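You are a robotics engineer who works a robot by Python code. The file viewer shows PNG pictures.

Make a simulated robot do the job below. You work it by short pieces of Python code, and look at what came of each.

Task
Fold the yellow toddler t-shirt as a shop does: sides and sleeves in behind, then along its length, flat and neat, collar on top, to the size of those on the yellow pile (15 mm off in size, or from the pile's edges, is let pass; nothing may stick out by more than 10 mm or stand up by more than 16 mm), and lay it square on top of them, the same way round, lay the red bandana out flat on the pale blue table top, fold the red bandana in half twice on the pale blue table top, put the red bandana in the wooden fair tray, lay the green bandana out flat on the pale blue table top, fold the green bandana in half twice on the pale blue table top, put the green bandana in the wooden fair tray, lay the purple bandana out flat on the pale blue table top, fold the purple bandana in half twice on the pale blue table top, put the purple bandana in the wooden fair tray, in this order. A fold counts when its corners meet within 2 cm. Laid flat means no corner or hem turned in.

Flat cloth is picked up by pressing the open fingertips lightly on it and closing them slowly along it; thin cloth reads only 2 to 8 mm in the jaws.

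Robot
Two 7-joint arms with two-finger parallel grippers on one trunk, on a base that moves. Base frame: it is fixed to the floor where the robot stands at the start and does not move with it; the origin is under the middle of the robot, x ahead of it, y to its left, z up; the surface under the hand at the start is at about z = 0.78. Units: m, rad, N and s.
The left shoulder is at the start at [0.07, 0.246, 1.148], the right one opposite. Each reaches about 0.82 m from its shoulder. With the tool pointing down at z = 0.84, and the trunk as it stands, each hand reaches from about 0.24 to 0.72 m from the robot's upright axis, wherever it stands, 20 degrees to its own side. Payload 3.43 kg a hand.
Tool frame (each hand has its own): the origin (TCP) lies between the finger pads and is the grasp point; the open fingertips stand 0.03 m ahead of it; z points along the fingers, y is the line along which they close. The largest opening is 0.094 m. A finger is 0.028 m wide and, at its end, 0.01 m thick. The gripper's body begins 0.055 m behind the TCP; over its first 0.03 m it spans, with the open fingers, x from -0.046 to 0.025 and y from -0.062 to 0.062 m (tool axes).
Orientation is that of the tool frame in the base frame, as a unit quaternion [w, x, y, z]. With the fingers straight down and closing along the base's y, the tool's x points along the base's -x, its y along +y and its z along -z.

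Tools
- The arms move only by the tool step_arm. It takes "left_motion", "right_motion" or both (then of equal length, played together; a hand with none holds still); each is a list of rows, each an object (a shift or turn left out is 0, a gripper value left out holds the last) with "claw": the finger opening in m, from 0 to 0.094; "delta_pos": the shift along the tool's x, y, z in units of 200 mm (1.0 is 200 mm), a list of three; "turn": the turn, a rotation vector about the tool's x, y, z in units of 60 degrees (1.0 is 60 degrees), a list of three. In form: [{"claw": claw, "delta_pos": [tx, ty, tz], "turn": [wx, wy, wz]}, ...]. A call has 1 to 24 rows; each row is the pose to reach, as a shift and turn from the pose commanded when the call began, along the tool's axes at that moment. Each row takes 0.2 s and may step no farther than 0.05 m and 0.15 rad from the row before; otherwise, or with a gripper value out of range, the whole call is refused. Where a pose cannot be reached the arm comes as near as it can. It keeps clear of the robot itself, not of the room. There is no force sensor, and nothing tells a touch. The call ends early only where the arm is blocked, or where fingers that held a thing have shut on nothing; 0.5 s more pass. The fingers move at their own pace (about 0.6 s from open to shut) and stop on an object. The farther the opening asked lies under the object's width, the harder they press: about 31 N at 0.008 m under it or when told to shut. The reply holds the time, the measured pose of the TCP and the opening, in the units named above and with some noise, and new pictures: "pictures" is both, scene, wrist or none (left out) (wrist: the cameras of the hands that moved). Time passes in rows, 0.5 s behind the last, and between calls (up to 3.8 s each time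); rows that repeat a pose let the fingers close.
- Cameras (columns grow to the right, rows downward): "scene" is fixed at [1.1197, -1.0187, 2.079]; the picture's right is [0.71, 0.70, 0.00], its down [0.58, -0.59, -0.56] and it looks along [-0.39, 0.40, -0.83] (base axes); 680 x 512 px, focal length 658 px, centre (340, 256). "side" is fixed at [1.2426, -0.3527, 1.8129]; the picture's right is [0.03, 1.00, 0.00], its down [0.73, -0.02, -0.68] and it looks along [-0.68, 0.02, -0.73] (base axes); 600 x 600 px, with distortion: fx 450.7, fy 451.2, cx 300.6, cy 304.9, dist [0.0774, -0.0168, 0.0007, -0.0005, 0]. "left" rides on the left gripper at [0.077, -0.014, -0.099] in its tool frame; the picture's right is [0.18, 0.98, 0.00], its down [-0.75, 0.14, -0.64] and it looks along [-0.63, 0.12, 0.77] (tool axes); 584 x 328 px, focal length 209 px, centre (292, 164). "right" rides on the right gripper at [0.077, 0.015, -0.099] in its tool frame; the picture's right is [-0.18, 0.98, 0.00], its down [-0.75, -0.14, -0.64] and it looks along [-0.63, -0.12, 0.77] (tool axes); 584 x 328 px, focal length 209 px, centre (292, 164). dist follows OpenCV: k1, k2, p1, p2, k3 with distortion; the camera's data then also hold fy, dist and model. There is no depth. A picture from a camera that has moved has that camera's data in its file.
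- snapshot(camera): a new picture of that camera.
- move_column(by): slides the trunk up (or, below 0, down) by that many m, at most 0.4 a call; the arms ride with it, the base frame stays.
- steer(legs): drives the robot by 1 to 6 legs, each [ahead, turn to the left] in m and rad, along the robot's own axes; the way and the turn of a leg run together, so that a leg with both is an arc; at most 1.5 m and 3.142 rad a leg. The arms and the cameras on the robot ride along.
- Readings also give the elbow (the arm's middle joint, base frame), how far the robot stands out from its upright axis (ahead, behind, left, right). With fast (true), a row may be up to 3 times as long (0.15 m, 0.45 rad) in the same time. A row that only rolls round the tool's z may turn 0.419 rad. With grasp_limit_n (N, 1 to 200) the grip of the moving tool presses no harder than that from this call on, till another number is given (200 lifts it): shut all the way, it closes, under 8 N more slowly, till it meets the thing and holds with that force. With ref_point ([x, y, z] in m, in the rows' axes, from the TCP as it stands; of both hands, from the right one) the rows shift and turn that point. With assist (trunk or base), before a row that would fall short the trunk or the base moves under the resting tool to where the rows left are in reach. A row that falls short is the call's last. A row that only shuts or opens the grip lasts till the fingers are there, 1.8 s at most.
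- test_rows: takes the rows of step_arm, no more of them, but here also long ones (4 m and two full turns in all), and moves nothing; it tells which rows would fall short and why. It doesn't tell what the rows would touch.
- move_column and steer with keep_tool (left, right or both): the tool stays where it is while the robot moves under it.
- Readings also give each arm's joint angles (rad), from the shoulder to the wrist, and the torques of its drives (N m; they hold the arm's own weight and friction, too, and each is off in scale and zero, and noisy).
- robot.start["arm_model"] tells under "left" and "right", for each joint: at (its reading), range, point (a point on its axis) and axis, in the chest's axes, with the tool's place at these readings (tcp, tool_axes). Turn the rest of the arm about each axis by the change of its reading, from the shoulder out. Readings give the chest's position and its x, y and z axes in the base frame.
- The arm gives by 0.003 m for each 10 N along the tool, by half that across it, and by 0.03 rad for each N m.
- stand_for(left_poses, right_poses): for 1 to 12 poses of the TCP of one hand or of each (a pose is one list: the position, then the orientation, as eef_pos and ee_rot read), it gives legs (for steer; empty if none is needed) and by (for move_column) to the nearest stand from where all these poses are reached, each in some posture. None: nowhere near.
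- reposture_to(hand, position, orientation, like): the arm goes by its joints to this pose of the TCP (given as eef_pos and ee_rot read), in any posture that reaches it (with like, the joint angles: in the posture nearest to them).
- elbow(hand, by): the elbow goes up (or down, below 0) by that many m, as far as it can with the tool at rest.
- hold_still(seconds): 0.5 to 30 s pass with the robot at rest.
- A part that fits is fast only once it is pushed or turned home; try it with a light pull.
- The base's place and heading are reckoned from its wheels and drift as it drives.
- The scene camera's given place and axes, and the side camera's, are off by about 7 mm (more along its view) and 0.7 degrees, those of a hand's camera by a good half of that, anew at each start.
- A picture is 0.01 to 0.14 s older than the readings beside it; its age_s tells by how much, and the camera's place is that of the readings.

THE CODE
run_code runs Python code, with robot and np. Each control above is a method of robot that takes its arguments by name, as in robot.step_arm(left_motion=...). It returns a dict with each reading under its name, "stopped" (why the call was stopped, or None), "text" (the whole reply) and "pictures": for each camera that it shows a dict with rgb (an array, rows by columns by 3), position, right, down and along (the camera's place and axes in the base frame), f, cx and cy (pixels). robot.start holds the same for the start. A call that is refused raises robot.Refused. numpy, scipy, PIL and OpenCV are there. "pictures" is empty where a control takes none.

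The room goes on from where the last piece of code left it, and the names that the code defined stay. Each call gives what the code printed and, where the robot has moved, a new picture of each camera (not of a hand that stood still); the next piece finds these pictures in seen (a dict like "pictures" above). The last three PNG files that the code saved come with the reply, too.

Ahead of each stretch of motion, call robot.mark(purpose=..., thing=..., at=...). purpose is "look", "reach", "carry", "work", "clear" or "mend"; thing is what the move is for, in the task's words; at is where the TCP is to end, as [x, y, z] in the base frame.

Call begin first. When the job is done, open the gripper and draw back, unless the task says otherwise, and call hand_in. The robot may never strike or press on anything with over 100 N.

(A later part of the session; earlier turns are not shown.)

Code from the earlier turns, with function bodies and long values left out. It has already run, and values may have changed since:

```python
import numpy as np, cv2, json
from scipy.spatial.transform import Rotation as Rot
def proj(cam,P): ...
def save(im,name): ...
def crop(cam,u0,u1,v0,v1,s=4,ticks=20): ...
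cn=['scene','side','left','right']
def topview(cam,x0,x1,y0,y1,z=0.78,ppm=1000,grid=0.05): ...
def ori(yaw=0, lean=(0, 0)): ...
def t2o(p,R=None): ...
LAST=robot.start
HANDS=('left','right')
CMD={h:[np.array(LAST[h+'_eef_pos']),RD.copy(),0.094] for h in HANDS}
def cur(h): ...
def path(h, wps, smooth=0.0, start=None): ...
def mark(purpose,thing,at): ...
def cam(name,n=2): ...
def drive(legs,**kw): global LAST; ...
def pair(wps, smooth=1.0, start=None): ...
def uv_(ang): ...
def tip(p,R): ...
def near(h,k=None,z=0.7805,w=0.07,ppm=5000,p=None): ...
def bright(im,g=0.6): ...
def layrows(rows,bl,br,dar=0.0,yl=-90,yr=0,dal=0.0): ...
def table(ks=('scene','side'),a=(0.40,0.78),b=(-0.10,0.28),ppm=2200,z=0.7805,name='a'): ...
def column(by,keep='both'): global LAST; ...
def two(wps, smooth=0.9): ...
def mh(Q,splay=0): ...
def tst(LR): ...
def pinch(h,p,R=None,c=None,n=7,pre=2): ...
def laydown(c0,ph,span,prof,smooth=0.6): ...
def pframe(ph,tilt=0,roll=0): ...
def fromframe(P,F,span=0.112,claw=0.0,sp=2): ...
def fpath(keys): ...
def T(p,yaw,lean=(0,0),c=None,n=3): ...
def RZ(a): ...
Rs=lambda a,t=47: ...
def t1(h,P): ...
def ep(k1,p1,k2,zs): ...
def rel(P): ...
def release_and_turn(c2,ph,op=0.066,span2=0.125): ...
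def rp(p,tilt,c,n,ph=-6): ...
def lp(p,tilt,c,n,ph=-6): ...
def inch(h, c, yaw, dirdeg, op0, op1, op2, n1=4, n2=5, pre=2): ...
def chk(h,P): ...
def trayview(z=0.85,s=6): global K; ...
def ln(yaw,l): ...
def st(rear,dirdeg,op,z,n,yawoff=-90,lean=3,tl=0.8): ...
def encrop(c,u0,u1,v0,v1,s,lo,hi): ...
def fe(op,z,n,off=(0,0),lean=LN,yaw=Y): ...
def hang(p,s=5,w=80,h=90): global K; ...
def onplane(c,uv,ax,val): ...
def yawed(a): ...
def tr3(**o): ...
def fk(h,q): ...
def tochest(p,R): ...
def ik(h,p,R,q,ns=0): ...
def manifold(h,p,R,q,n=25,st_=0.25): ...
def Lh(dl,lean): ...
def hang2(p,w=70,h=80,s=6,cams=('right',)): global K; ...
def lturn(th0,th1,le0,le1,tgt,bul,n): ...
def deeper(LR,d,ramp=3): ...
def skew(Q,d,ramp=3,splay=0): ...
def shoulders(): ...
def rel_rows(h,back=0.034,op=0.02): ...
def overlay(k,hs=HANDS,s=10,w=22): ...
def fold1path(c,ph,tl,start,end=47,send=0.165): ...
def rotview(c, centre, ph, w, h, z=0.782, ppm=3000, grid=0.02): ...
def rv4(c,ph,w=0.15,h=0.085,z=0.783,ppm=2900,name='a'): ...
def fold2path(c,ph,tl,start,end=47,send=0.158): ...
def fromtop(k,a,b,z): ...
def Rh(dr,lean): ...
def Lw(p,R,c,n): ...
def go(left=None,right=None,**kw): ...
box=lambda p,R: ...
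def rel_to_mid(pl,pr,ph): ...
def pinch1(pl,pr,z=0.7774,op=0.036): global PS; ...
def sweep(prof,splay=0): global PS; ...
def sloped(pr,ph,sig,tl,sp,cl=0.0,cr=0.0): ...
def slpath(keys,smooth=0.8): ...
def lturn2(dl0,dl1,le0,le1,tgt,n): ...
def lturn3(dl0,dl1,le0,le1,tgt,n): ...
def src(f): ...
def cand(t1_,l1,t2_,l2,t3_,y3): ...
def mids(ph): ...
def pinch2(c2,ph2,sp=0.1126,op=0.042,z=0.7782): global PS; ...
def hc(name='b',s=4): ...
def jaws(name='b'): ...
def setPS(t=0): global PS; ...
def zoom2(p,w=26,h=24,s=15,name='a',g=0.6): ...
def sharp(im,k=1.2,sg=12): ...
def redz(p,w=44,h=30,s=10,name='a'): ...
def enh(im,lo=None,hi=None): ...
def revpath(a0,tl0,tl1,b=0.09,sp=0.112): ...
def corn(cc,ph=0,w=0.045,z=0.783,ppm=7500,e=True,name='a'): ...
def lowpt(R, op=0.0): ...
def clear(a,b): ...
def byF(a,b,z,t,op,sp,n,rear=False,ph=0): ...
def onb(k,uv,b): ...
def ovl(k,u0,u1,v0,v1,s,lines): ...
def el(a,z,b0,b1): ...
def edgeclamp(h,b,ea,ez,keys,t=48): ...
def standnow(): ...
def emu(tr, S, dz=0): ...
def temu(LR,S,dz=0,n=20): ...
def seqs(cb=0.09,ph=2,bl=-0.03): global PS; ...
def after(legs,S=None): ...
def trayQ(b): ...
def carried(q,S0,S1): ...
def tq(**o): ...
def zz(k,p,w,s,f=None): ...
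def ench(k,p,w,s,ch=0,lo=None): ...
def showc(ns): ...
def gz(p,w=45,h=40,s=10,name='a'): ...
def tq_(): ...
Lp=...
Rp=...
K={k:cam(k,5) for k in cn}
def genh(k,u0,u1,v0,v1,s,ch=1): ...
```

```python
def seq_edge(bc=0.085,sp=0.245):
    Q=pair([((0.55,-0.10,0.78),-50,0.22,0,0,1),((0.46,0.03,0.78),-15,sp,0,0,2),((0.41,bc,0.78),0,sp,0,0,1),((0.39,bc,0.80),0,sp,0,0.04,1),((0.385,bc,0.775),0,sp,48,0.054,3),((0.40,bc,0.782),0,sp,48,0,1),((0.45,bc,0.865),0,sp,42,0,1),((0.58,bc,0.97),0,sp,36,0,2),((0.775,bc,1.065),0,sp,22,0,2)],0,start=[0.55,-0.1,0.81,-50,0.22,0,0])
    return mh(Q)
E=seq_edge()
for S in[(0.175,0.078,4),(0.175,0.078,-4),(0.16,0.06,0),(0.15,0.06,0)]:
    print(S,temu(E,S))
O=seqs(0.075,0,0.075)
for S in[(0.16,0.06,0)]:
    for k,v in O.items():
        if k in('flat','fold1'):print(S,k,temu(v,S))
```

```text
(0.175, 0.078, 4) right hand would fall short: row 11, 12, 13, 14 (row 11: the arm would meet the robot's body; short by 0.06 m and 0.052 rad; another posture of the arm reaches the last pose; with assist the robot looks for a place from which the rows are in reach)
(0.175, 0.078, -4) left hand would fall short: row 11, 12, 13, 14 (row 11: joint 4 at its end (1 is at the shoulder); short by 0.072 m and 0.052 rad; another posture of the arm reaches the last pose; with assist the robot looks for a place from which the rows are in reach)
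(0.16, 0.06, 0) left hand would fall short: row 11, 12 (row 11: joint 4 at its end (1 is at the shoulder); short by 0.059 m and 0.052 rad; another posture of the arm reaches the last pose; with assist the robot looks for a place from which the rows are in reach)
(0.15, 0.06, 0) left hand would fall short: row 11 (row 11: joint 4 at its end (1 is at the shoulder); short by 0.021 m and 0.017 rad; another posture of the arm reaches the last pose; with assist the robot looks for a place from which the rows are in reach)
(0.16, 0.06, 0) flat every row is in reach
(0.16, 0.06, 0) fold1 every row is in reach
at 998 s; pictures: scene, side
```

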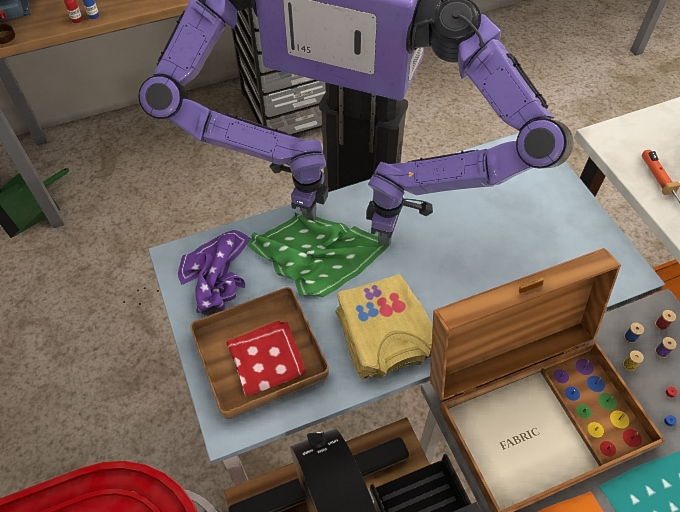

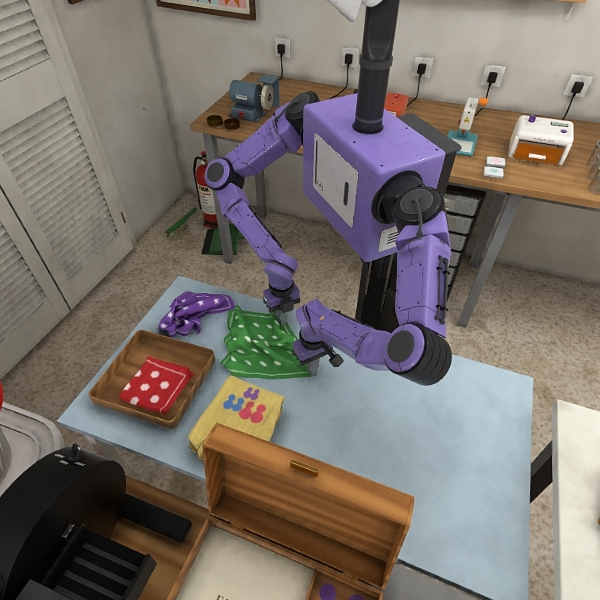

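```python
Lp=path('left',[T((0.625,-0.035,0.7795),-132,(0,0),0.0,5),(None,None,None,1),T((0.622,-0.04,0.805),-132,(0,0),0.0,2)],0)
Rp=path('right',[T((0.452,-0.168,0.7795),38,(0,0),0.0,5),(None,None,None,1),T((0.458,-0.172,0.805),38,(0,0),0.0,2)],0)
r=tst((Lp,Rp));print(r)
if 'every' in r:
    go(Lp,Rp)
    print(np.round(after([(-0.15,0.35),(0,0.40)]),3))
    K={k:cam(k,3) for k in cn}
    save(np.hstack([sharp(bright(crop(K[h],130,554,20,220,2,20)),0.6,3) for h in HANDS]),'b')
    table(ks=('side','scene'),a=(0.40,0.72),b=(-0.38,0.02),ppm=2200,name='a')
```

```text
every row is in reach
left at [ 0.6236 -0.0379  0.8353] off mm [1.6 2.1 0.3] rot [ 0.007 -0.003 -0.008] grip 0.0 q [ 1.22  1.14  1.04  2.3  -1.95 -1.3   0.19]
right at [ 0.4573 -0.1701  0.8319] off mm [-0.7  1.9 -3.1] rot [-0.004 -0.     0.002] grip 0.0 q [ 0.96  0.33  1.29  2.   -1.78 -1.72  0.93]
[0.148 0.066 0.265]
at 1000 s; pictures: scene, right, left, side, b.png, a.png
```

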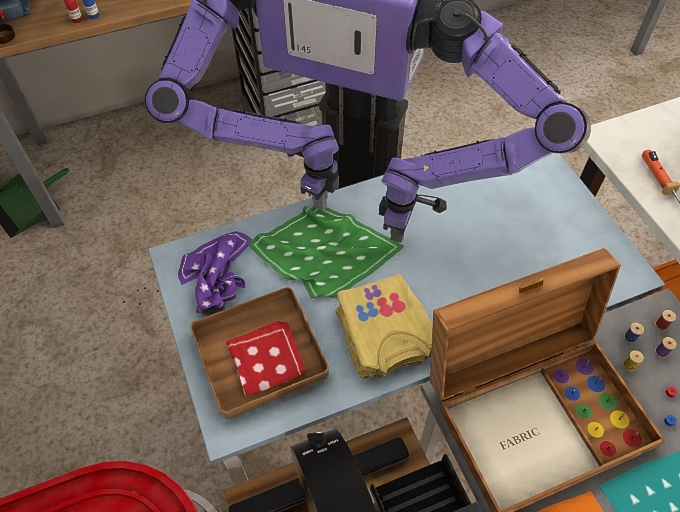

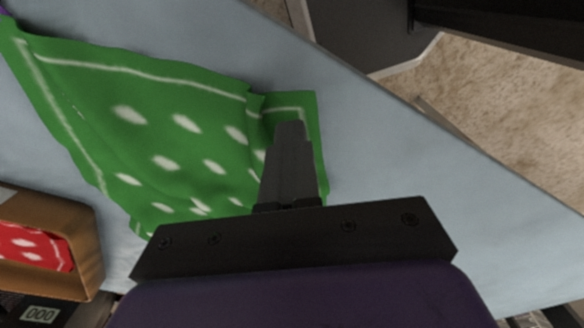

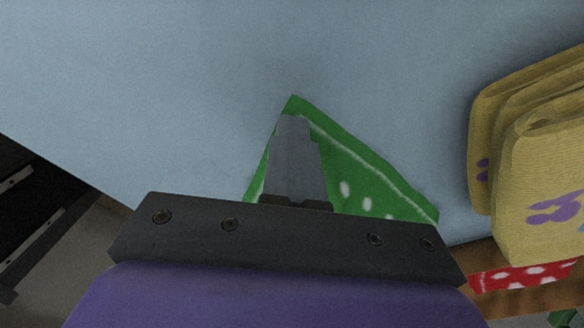

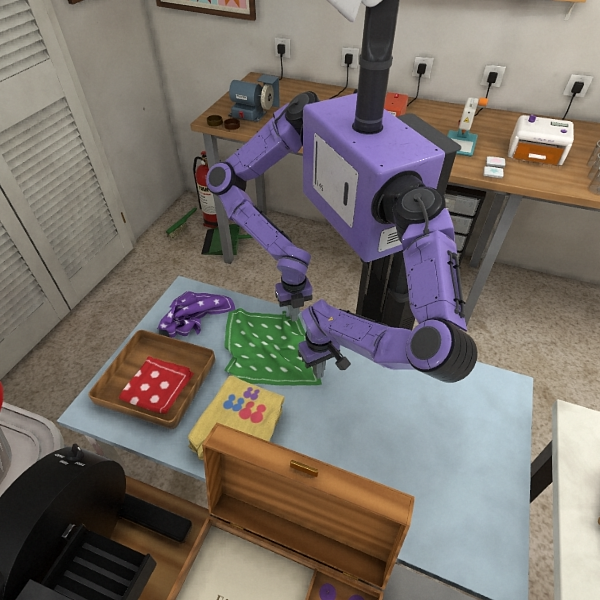

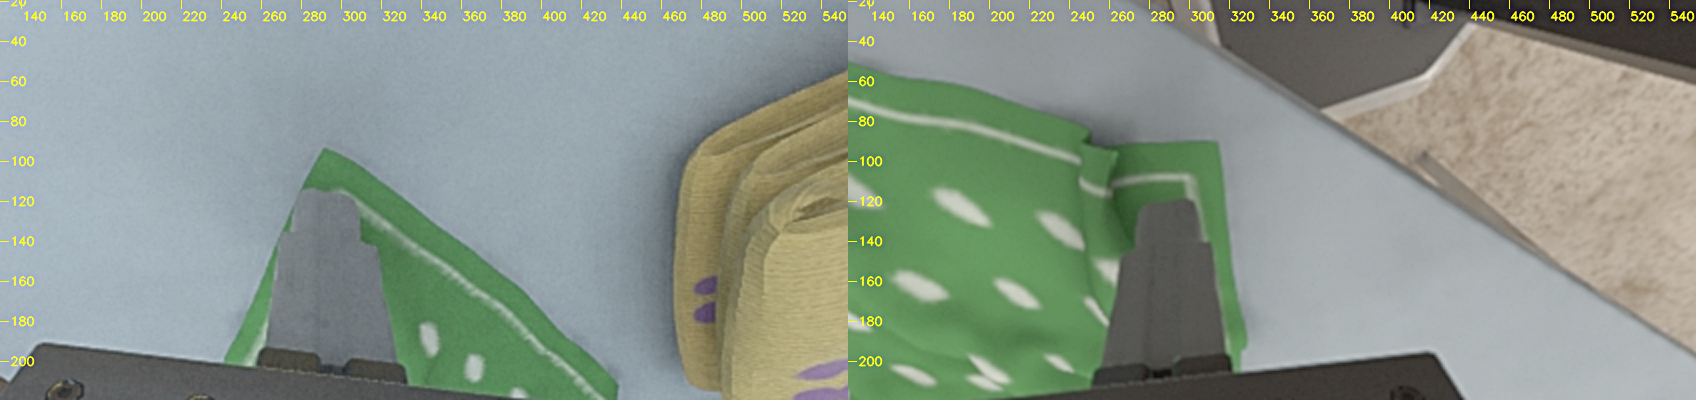

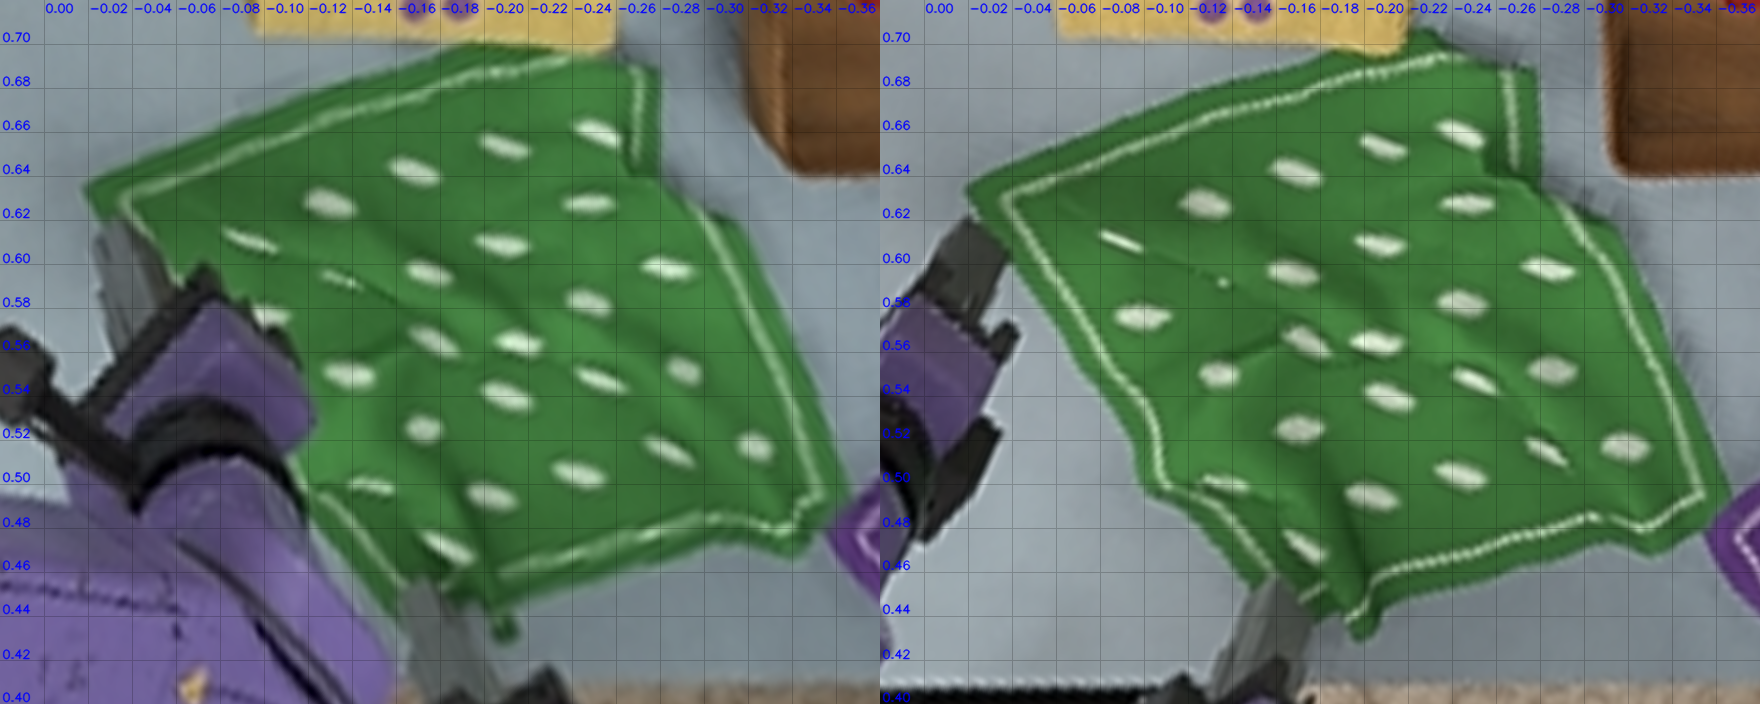

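```python
KG2=dict(K)
mark('reach','green bandana',cur('right')[0])
drive([[-0.15,0.35],[0,0.40]],keep_tool='both')
print(standnow())
K={k:cam(k,4) for k in cn}
save(np.vstack([np.hstack([topview(KK['left'],0.58,0.68,-0.10,0.01,0.781,4000,0.01),topview(KK['right'],0.41,0.51,-0.23,-0.12,0.781,4000,0.01),topview(KK['scene'],0.58,0.68,-0.10,0.01,0.781,4000,0.01),topview(KK['scene'],0.41,0.51,-0.23,-0.12,0.781,4000,0.01)]) for KK in(KG2,K)]),'a')
```

```text
[0.1595, 0.0046, -0.397] [0.54, 0.27, 0.31, 0.57]
left at [ 0.6238 -0.0349  0.8346] off mm [ 1.8  5.1 -0.4] rot [ 0.006 -0.001  0.002] grip 0.0 q [ 1.19 -0.18  1.31  0.9  -1.36 -1.43 -0.73]
right at [ 0.458  -0.1675  0.8317] off mm [-0.   4.5 -3.3] rot [-0.008 -0.002  0.008] grip 0.0 q [ 0.94  1.19  1.4   2.2  -1.87 -1.36  0.92]
[0.14706373 0.06719552 0.52437401 1.26      ]
at 1008 s; pictures: scene, side, a.png
```

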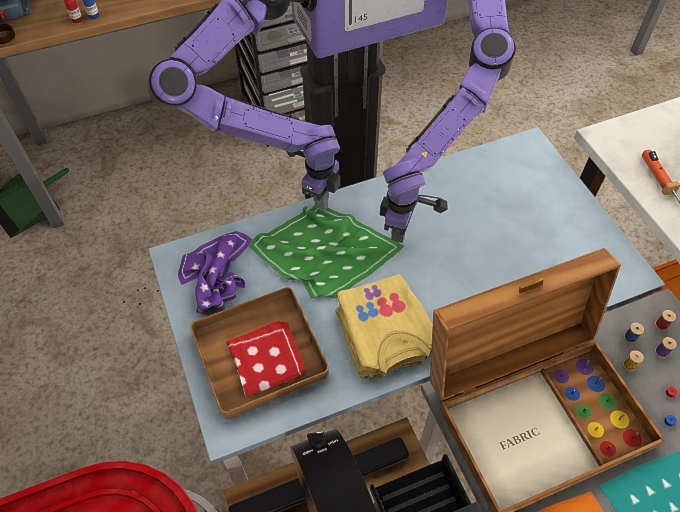

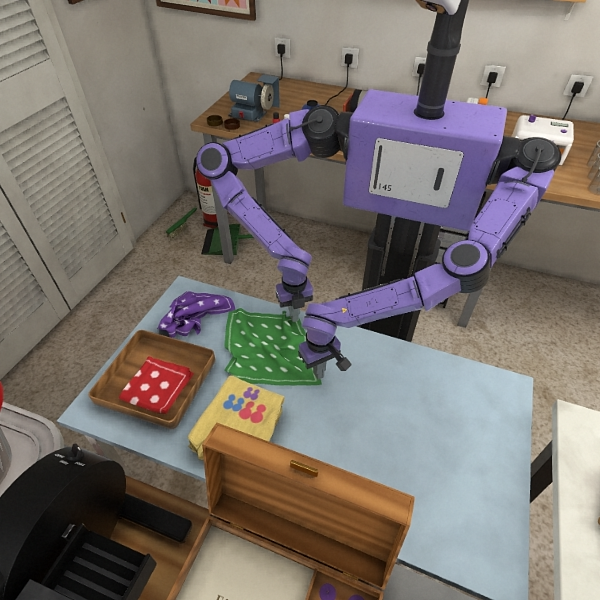

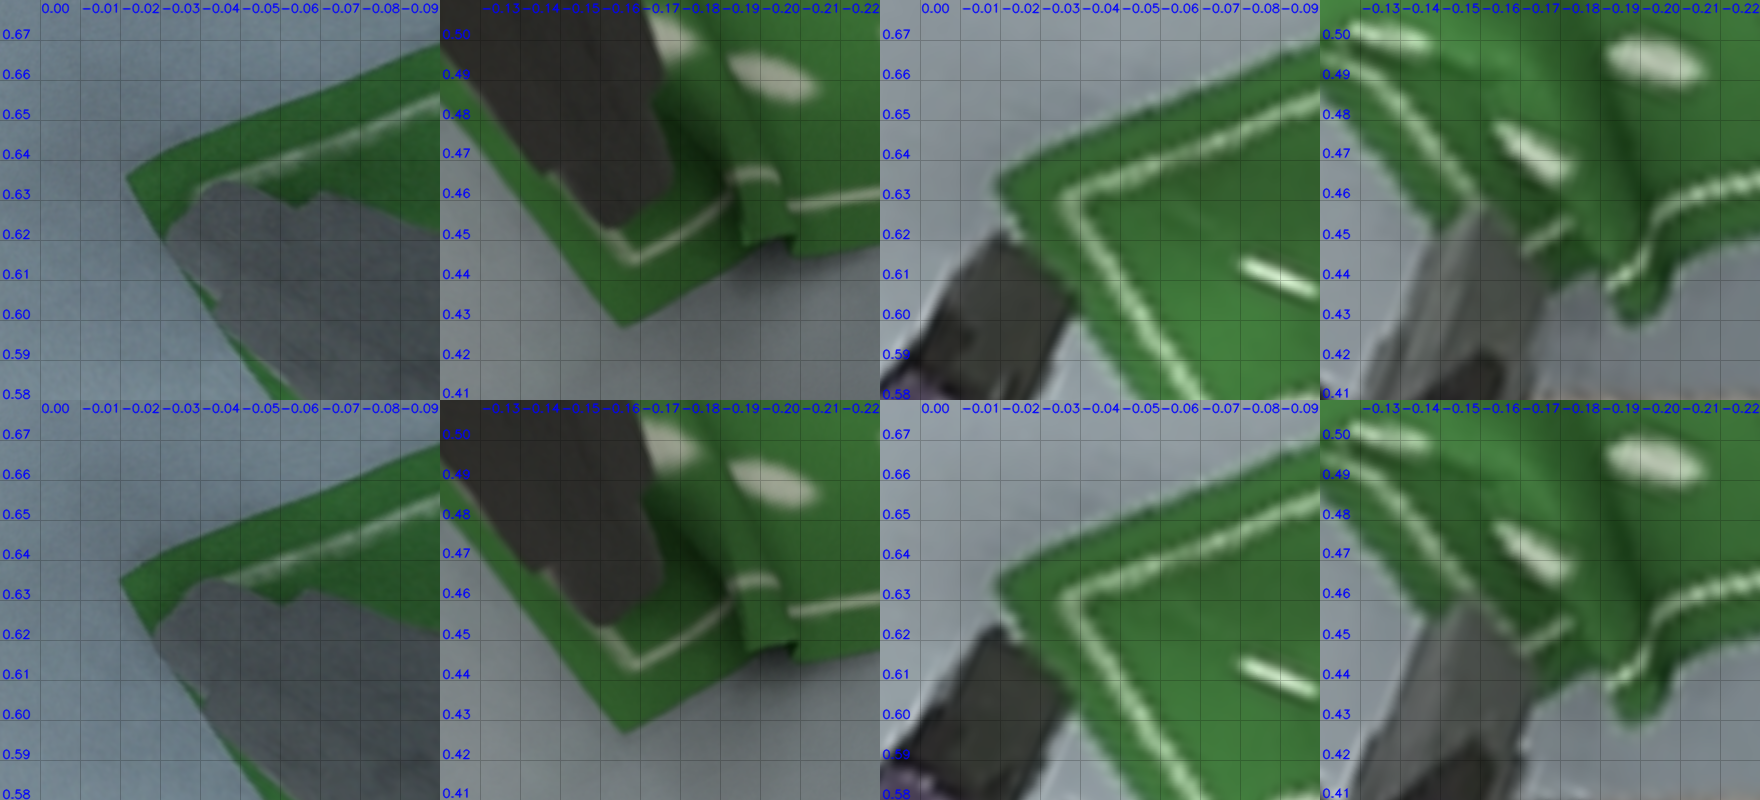

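```python
def FF(h,p,ph,t,op,n,rear=False):
    u,v=uv_(ph);R=Rot.from_rotvec(-v*np.radians(t)).as_matrix()@ori(ph-90 if h=='left' else ph+90)
    yf=np.cos(np.radians(t))*u+np.array([0,0,np.sin(np.radians(t))])
    return Lw(np.array(p,float)+(1 if rear else -1)*yf*op/2,R,op,n)
G3=np.array([0.635,-0.020,0]);G1=np.array([0.427,-0.166,0]);uL,vL=uv_(-58);uR,vR=uv_(-52)
pL=G3+0.026*uL-0.022*vL;pR=G1+0.024*uR+0.020*vR
zp=0.7792;Z=lambda z:np.array([0,0,z])
d0=pL-pR;ph0=np.degrees(np.arctan2(d0[1],d0[0]))-90;sp0=np.linalg.norm(d0);c0=(pL+pR)/2;print(ph0,sp0)
WL=[FF('left',pL+Z(0.80),-58,-4,0.036,4),FF('left',pL+Z(zp),-58,-4,0.036,3),(None,None,None,1)]
WR=[FF('right',pR+Z(0.80),-52,-4,0.036,4),FF('right',pR+Z(zp),-52,-4,0.036,3),(None,None,None,1)]
n=18
for s in np.arange(1,n+1)/n:
    e=0.6*s+0.4*(1-np.cos(np.pi*s))/2
    ph=ph0*(1-min(1,e*1.1));sp=sp0+(0.226-sp0)*min(1,2*e);u,v=uv_(ph)
    r=pR+np.array([(0.4062-pR[0])*e**2.2,(-0.036-pR[1])*(1-(1-e)**1.5),0])
    WR.append(FF('right',r+Z(zp),-52*(1-e),-4,0.036,1));WL.append(FF('left',r+v*sp+[0.001*e,0,zp],-58*(1-e),-4,0.036,1))
Lp=path('left',WL,0);Rp=path('right',WR,0)
print(chk('left',Lp),chk('right',Rp),t1('left',Lp),t1('right',Rp))
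mark('work','green bandana',Rp[-1][0]);go(Lp[:8],Rp[:8])
K={k:cam(k,2) for k in cn}
save(np.hstack([bright(crop(K[h],190,400,50,200,4,10)) for h in HANDS]),'b')
```

```text
-55.43751226685823 0.20957265659836757
[0.025 0.072] [0.01  0.062] every row is in reach every row is in reach
left at [ 0.6228 -0.0355  0.813 ] off mm [1.  4.8 2.6] rot [ 0.004 -0.002 -0.   ] grip 0.036 q [ 1.13 -0.3   1.29  0.66 -1.31 -1.46 -1.11]
right at [ 0.4474 -0.1555  0.8114] off mm [-0.4  4.6  1. ] rot [-0.012 -0.009  0.01 ] grip 0.036 q [ 0.92  1.14  1.38  2.15 -1.88 -1.27  0.87]
at 1010 s; pictures: scene, right, left, side, b.png
```

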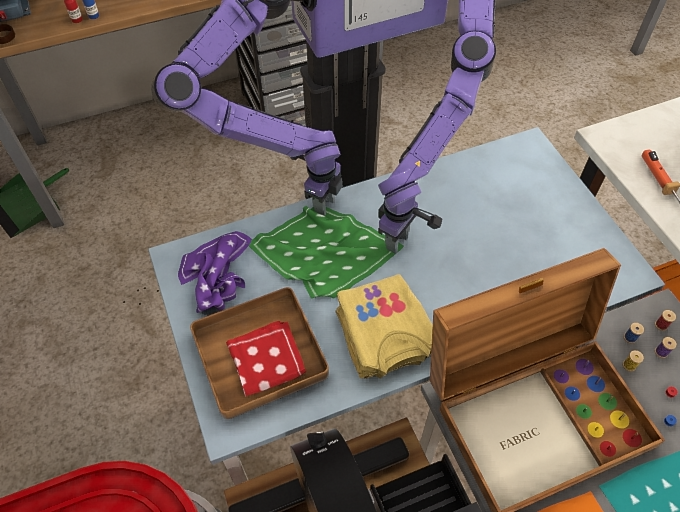

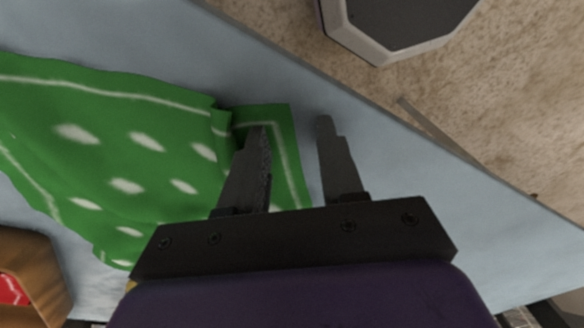

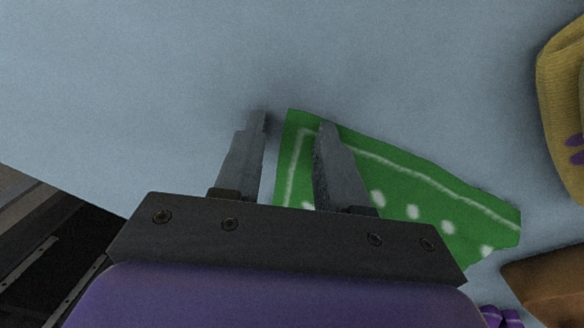

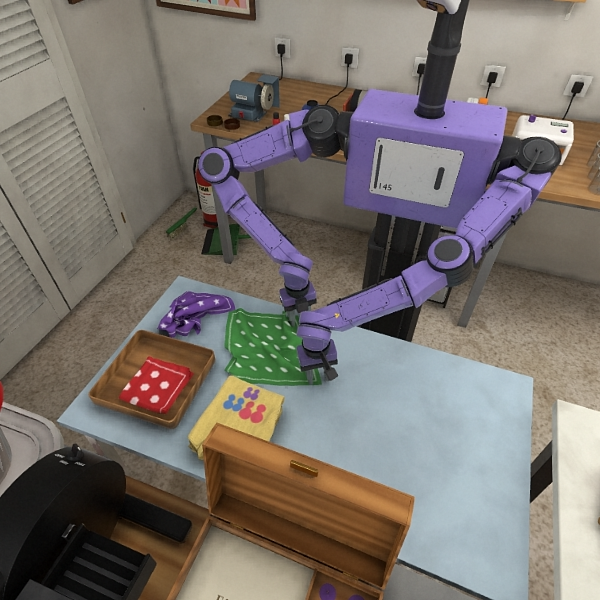

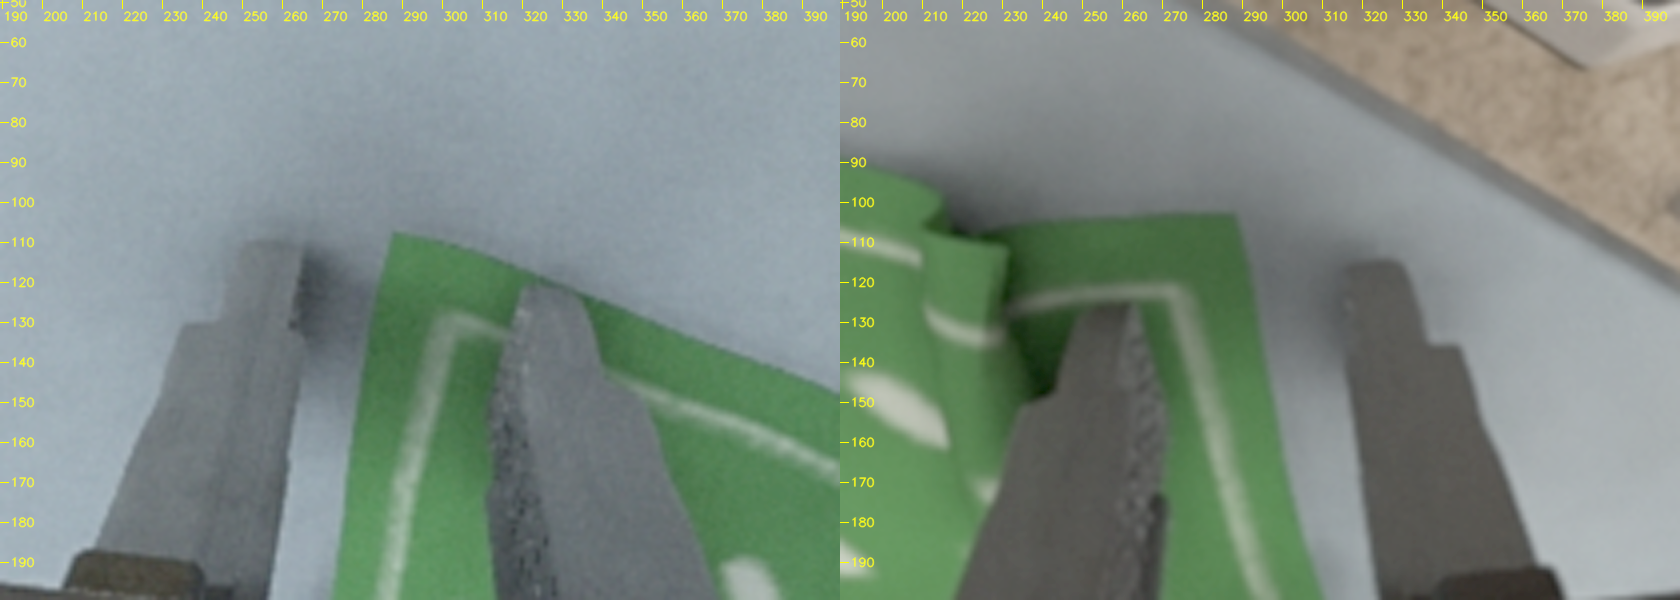

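```python
Ld=[(p+np.array([-0.003*(i+1)/n,0,0]),R,c) for i,(p,R,c) in enumerate(Lp[8:])];Rd=[(p+np.array([-0.005*(i+1)/n,0,0]),R,c) for i,(p,R,c) in enumerate(Rp[8:])]
go(Ld,Rd)
K={k:cam(k,3) for k in cn}
save(np.hstack([bright(crop(K[h],190,400,50,200,4,10)) for h in HANDS]),'b')
table(ks=('side','scene'),a=(0.36,0.74),b=(-0.2,0.26),ppm=1900,name='a')
```

```text
left at [0.3904 0.1943 0.8128] off mm [2.  4.3 2.4] rot [ 0.007 -0.005 -0.005] grip 0.036 q [ 1.2   0.72  1.    2.19 -1.88 -1.35  0.49]
right at [ 0.3865 -0.0315  0.8114] off mm [1.2 4.5 1. ] rot [-0.007 -0.019  0.006] grip 0.0365 q [ 0.93  0.72  1.25  2.17 -1.91 -1.56  0.52]
at 1014 s; pictures: scene, right, left, side, b.png, a.png
```

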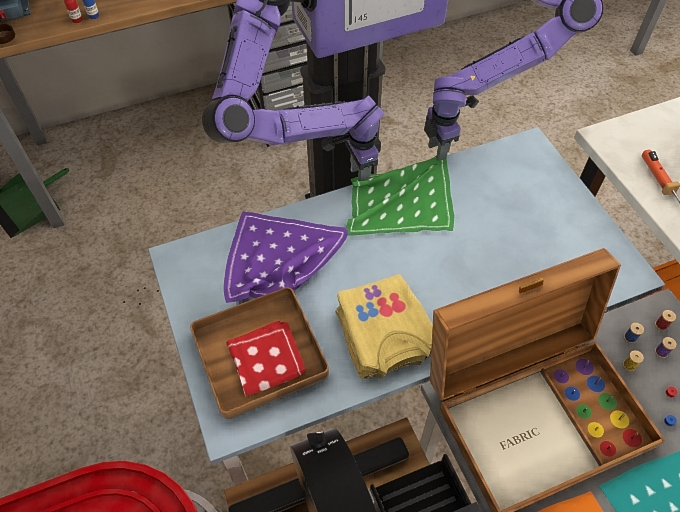

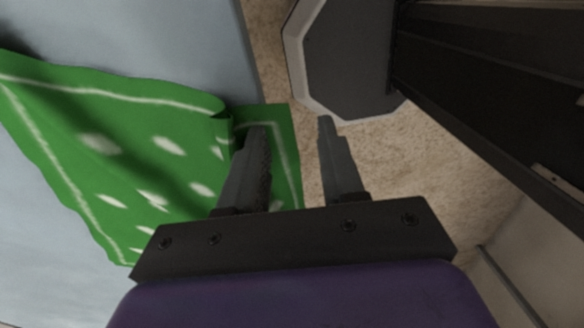

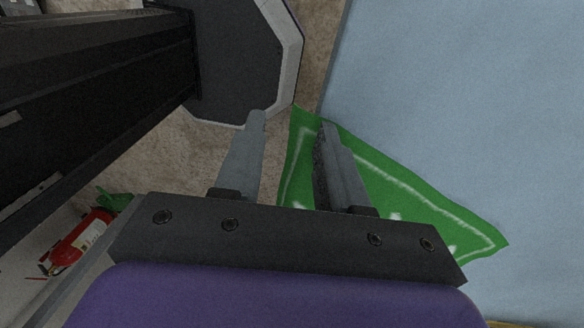

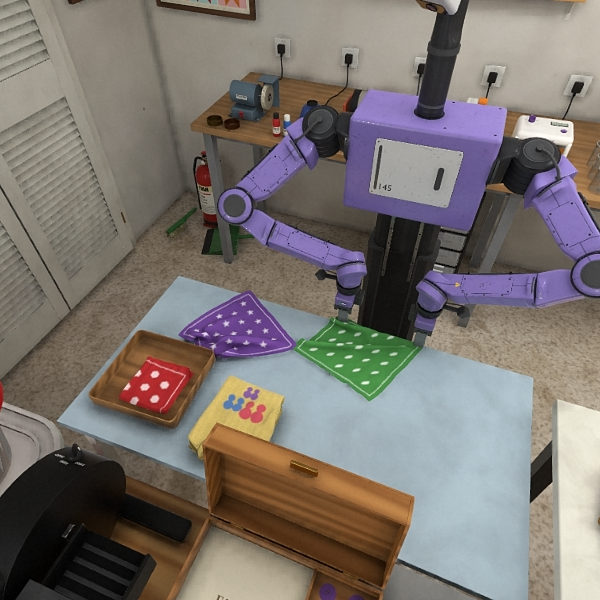

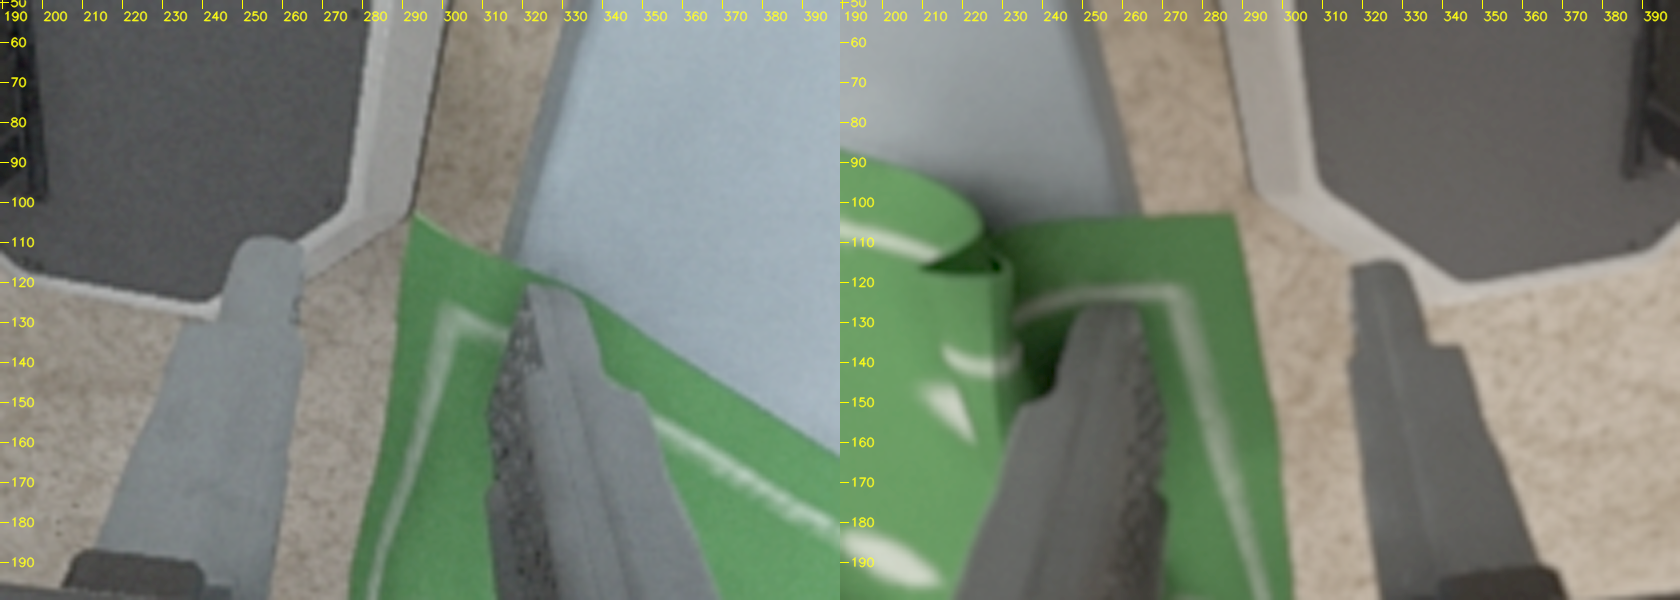

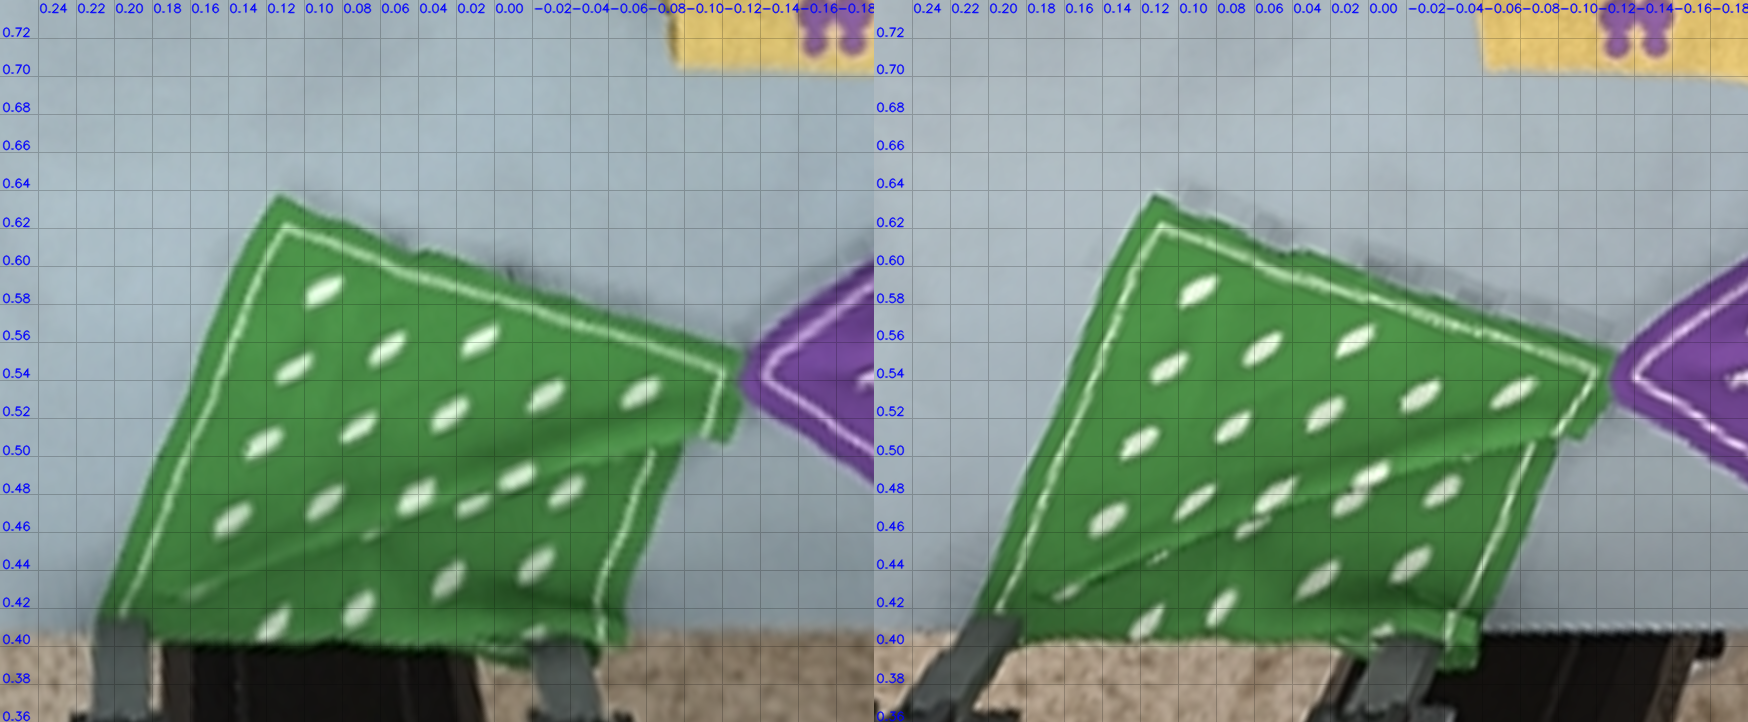

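```python
K={k:cam(k,8) for k in cn}
gz([0.548,-0.132,0.785],w=22,h=20,s=20,name='a')
table(ks=('side','scene'),a=(0.38,0.74),b=(-0.56,0.0),ppm=1600,name='b')
u0,v0=proj(K['right'],[0.548,-0.132,0.785]);print(u0,v0)
save(np.hstack([bright(crop(K['right'],0,120,0,130,6,10)),bright(crop(KG2['right'],0,80,0,130,6,10))]),'c')
```

```text
-88.25764920639602 15.202995785562365
at 1014 s; pictures: a.png, b.png, c.png
```

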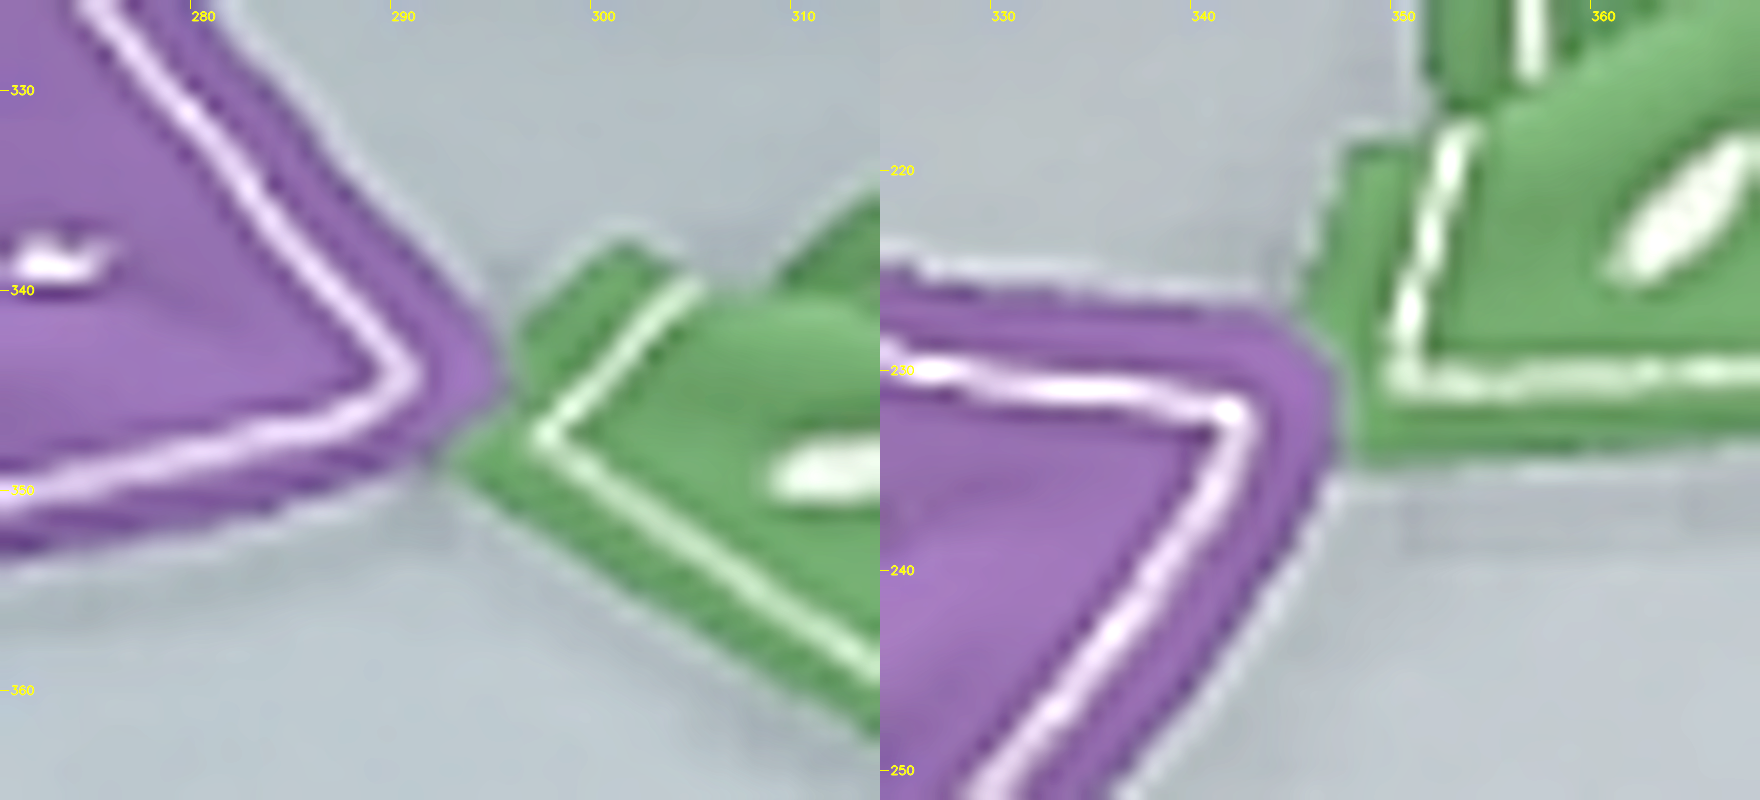

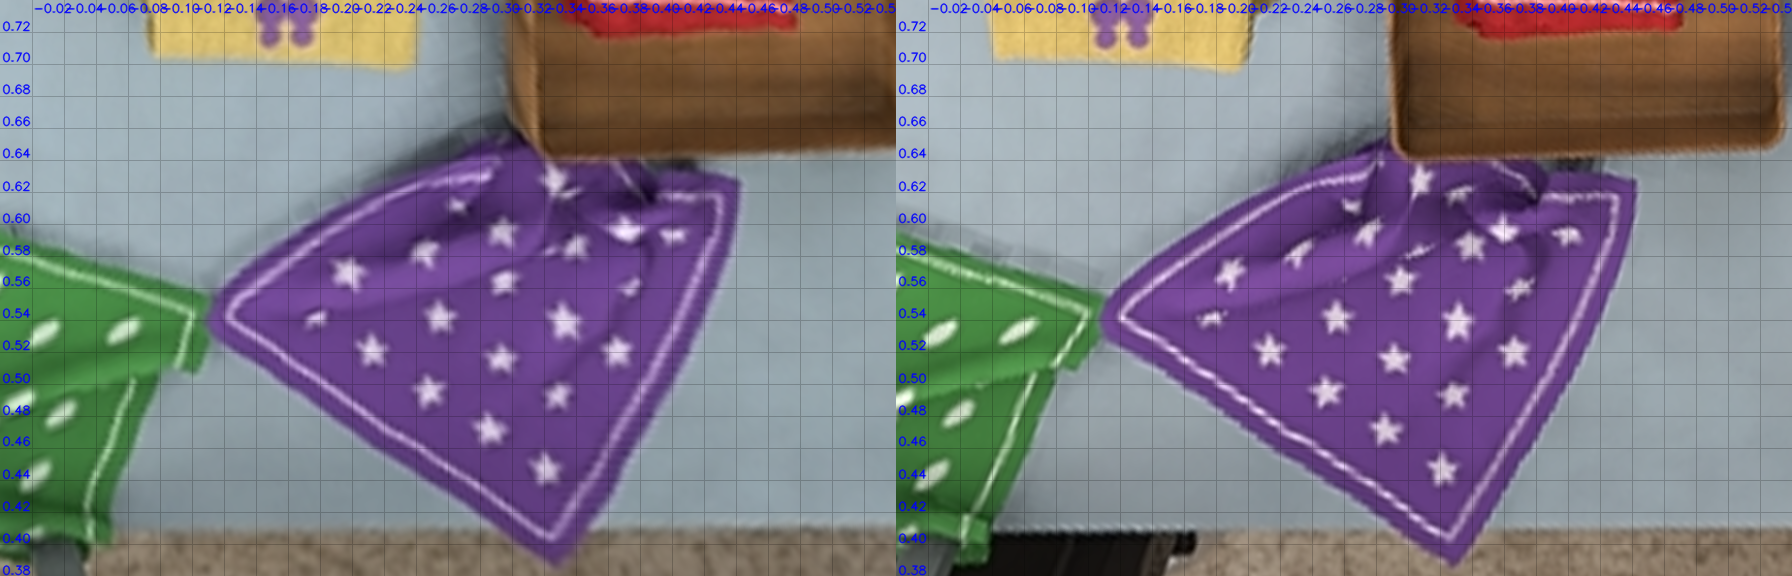

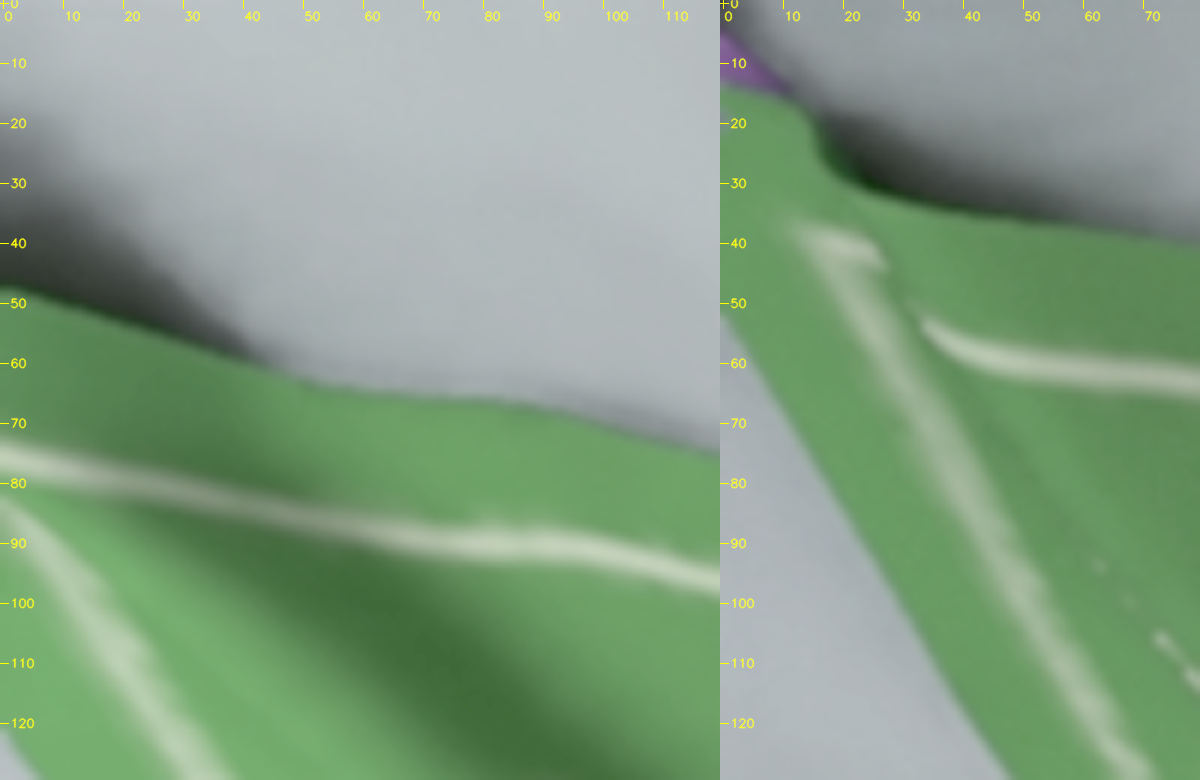

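```python
for h in HANDS:
    p,R,c=cur(h);CMD[h][0]=t2o(p+np.array([0,0.003,0]))
p,R,_=cur('right');tp=p+0.03*R[:,2]
Rp=path('right',[Lw(tp+[0,0,0.022],R,0.036,2),T((0.45,-0.08,0.835),90,(0,0),0.034,4),T((0.543,-0.153,0.812),90,(0,0),0.03,6)],0.6)
mark('mend','purple bandana',Rp[-1][0]);go(right=Rp)
K={k:cam(k,6) for k in cn}
u0,v0=proj(K['right'],[0.545,-0.13,0.783]).astype(int)
save(np.hstack([bright(crop(K['right'],u0-30,u0+30,v0-35,v0+25,14,10)),cv2.resize(bright(crop(K['right'],170,410,20,220,4,20)),(1008,840))]),'b')
```

```text
right at [ 0.5426 -0.1508  0.8392] off mm [-0.4  2.2 -2.8] rot [-0.009 -0.003  0.009] grip 0.0299 q [ 1.12  1.    1.38  1.96 -1.66 -1.38 -0.09]
at 1017 s; pictures: scene, right, side, b.png
```

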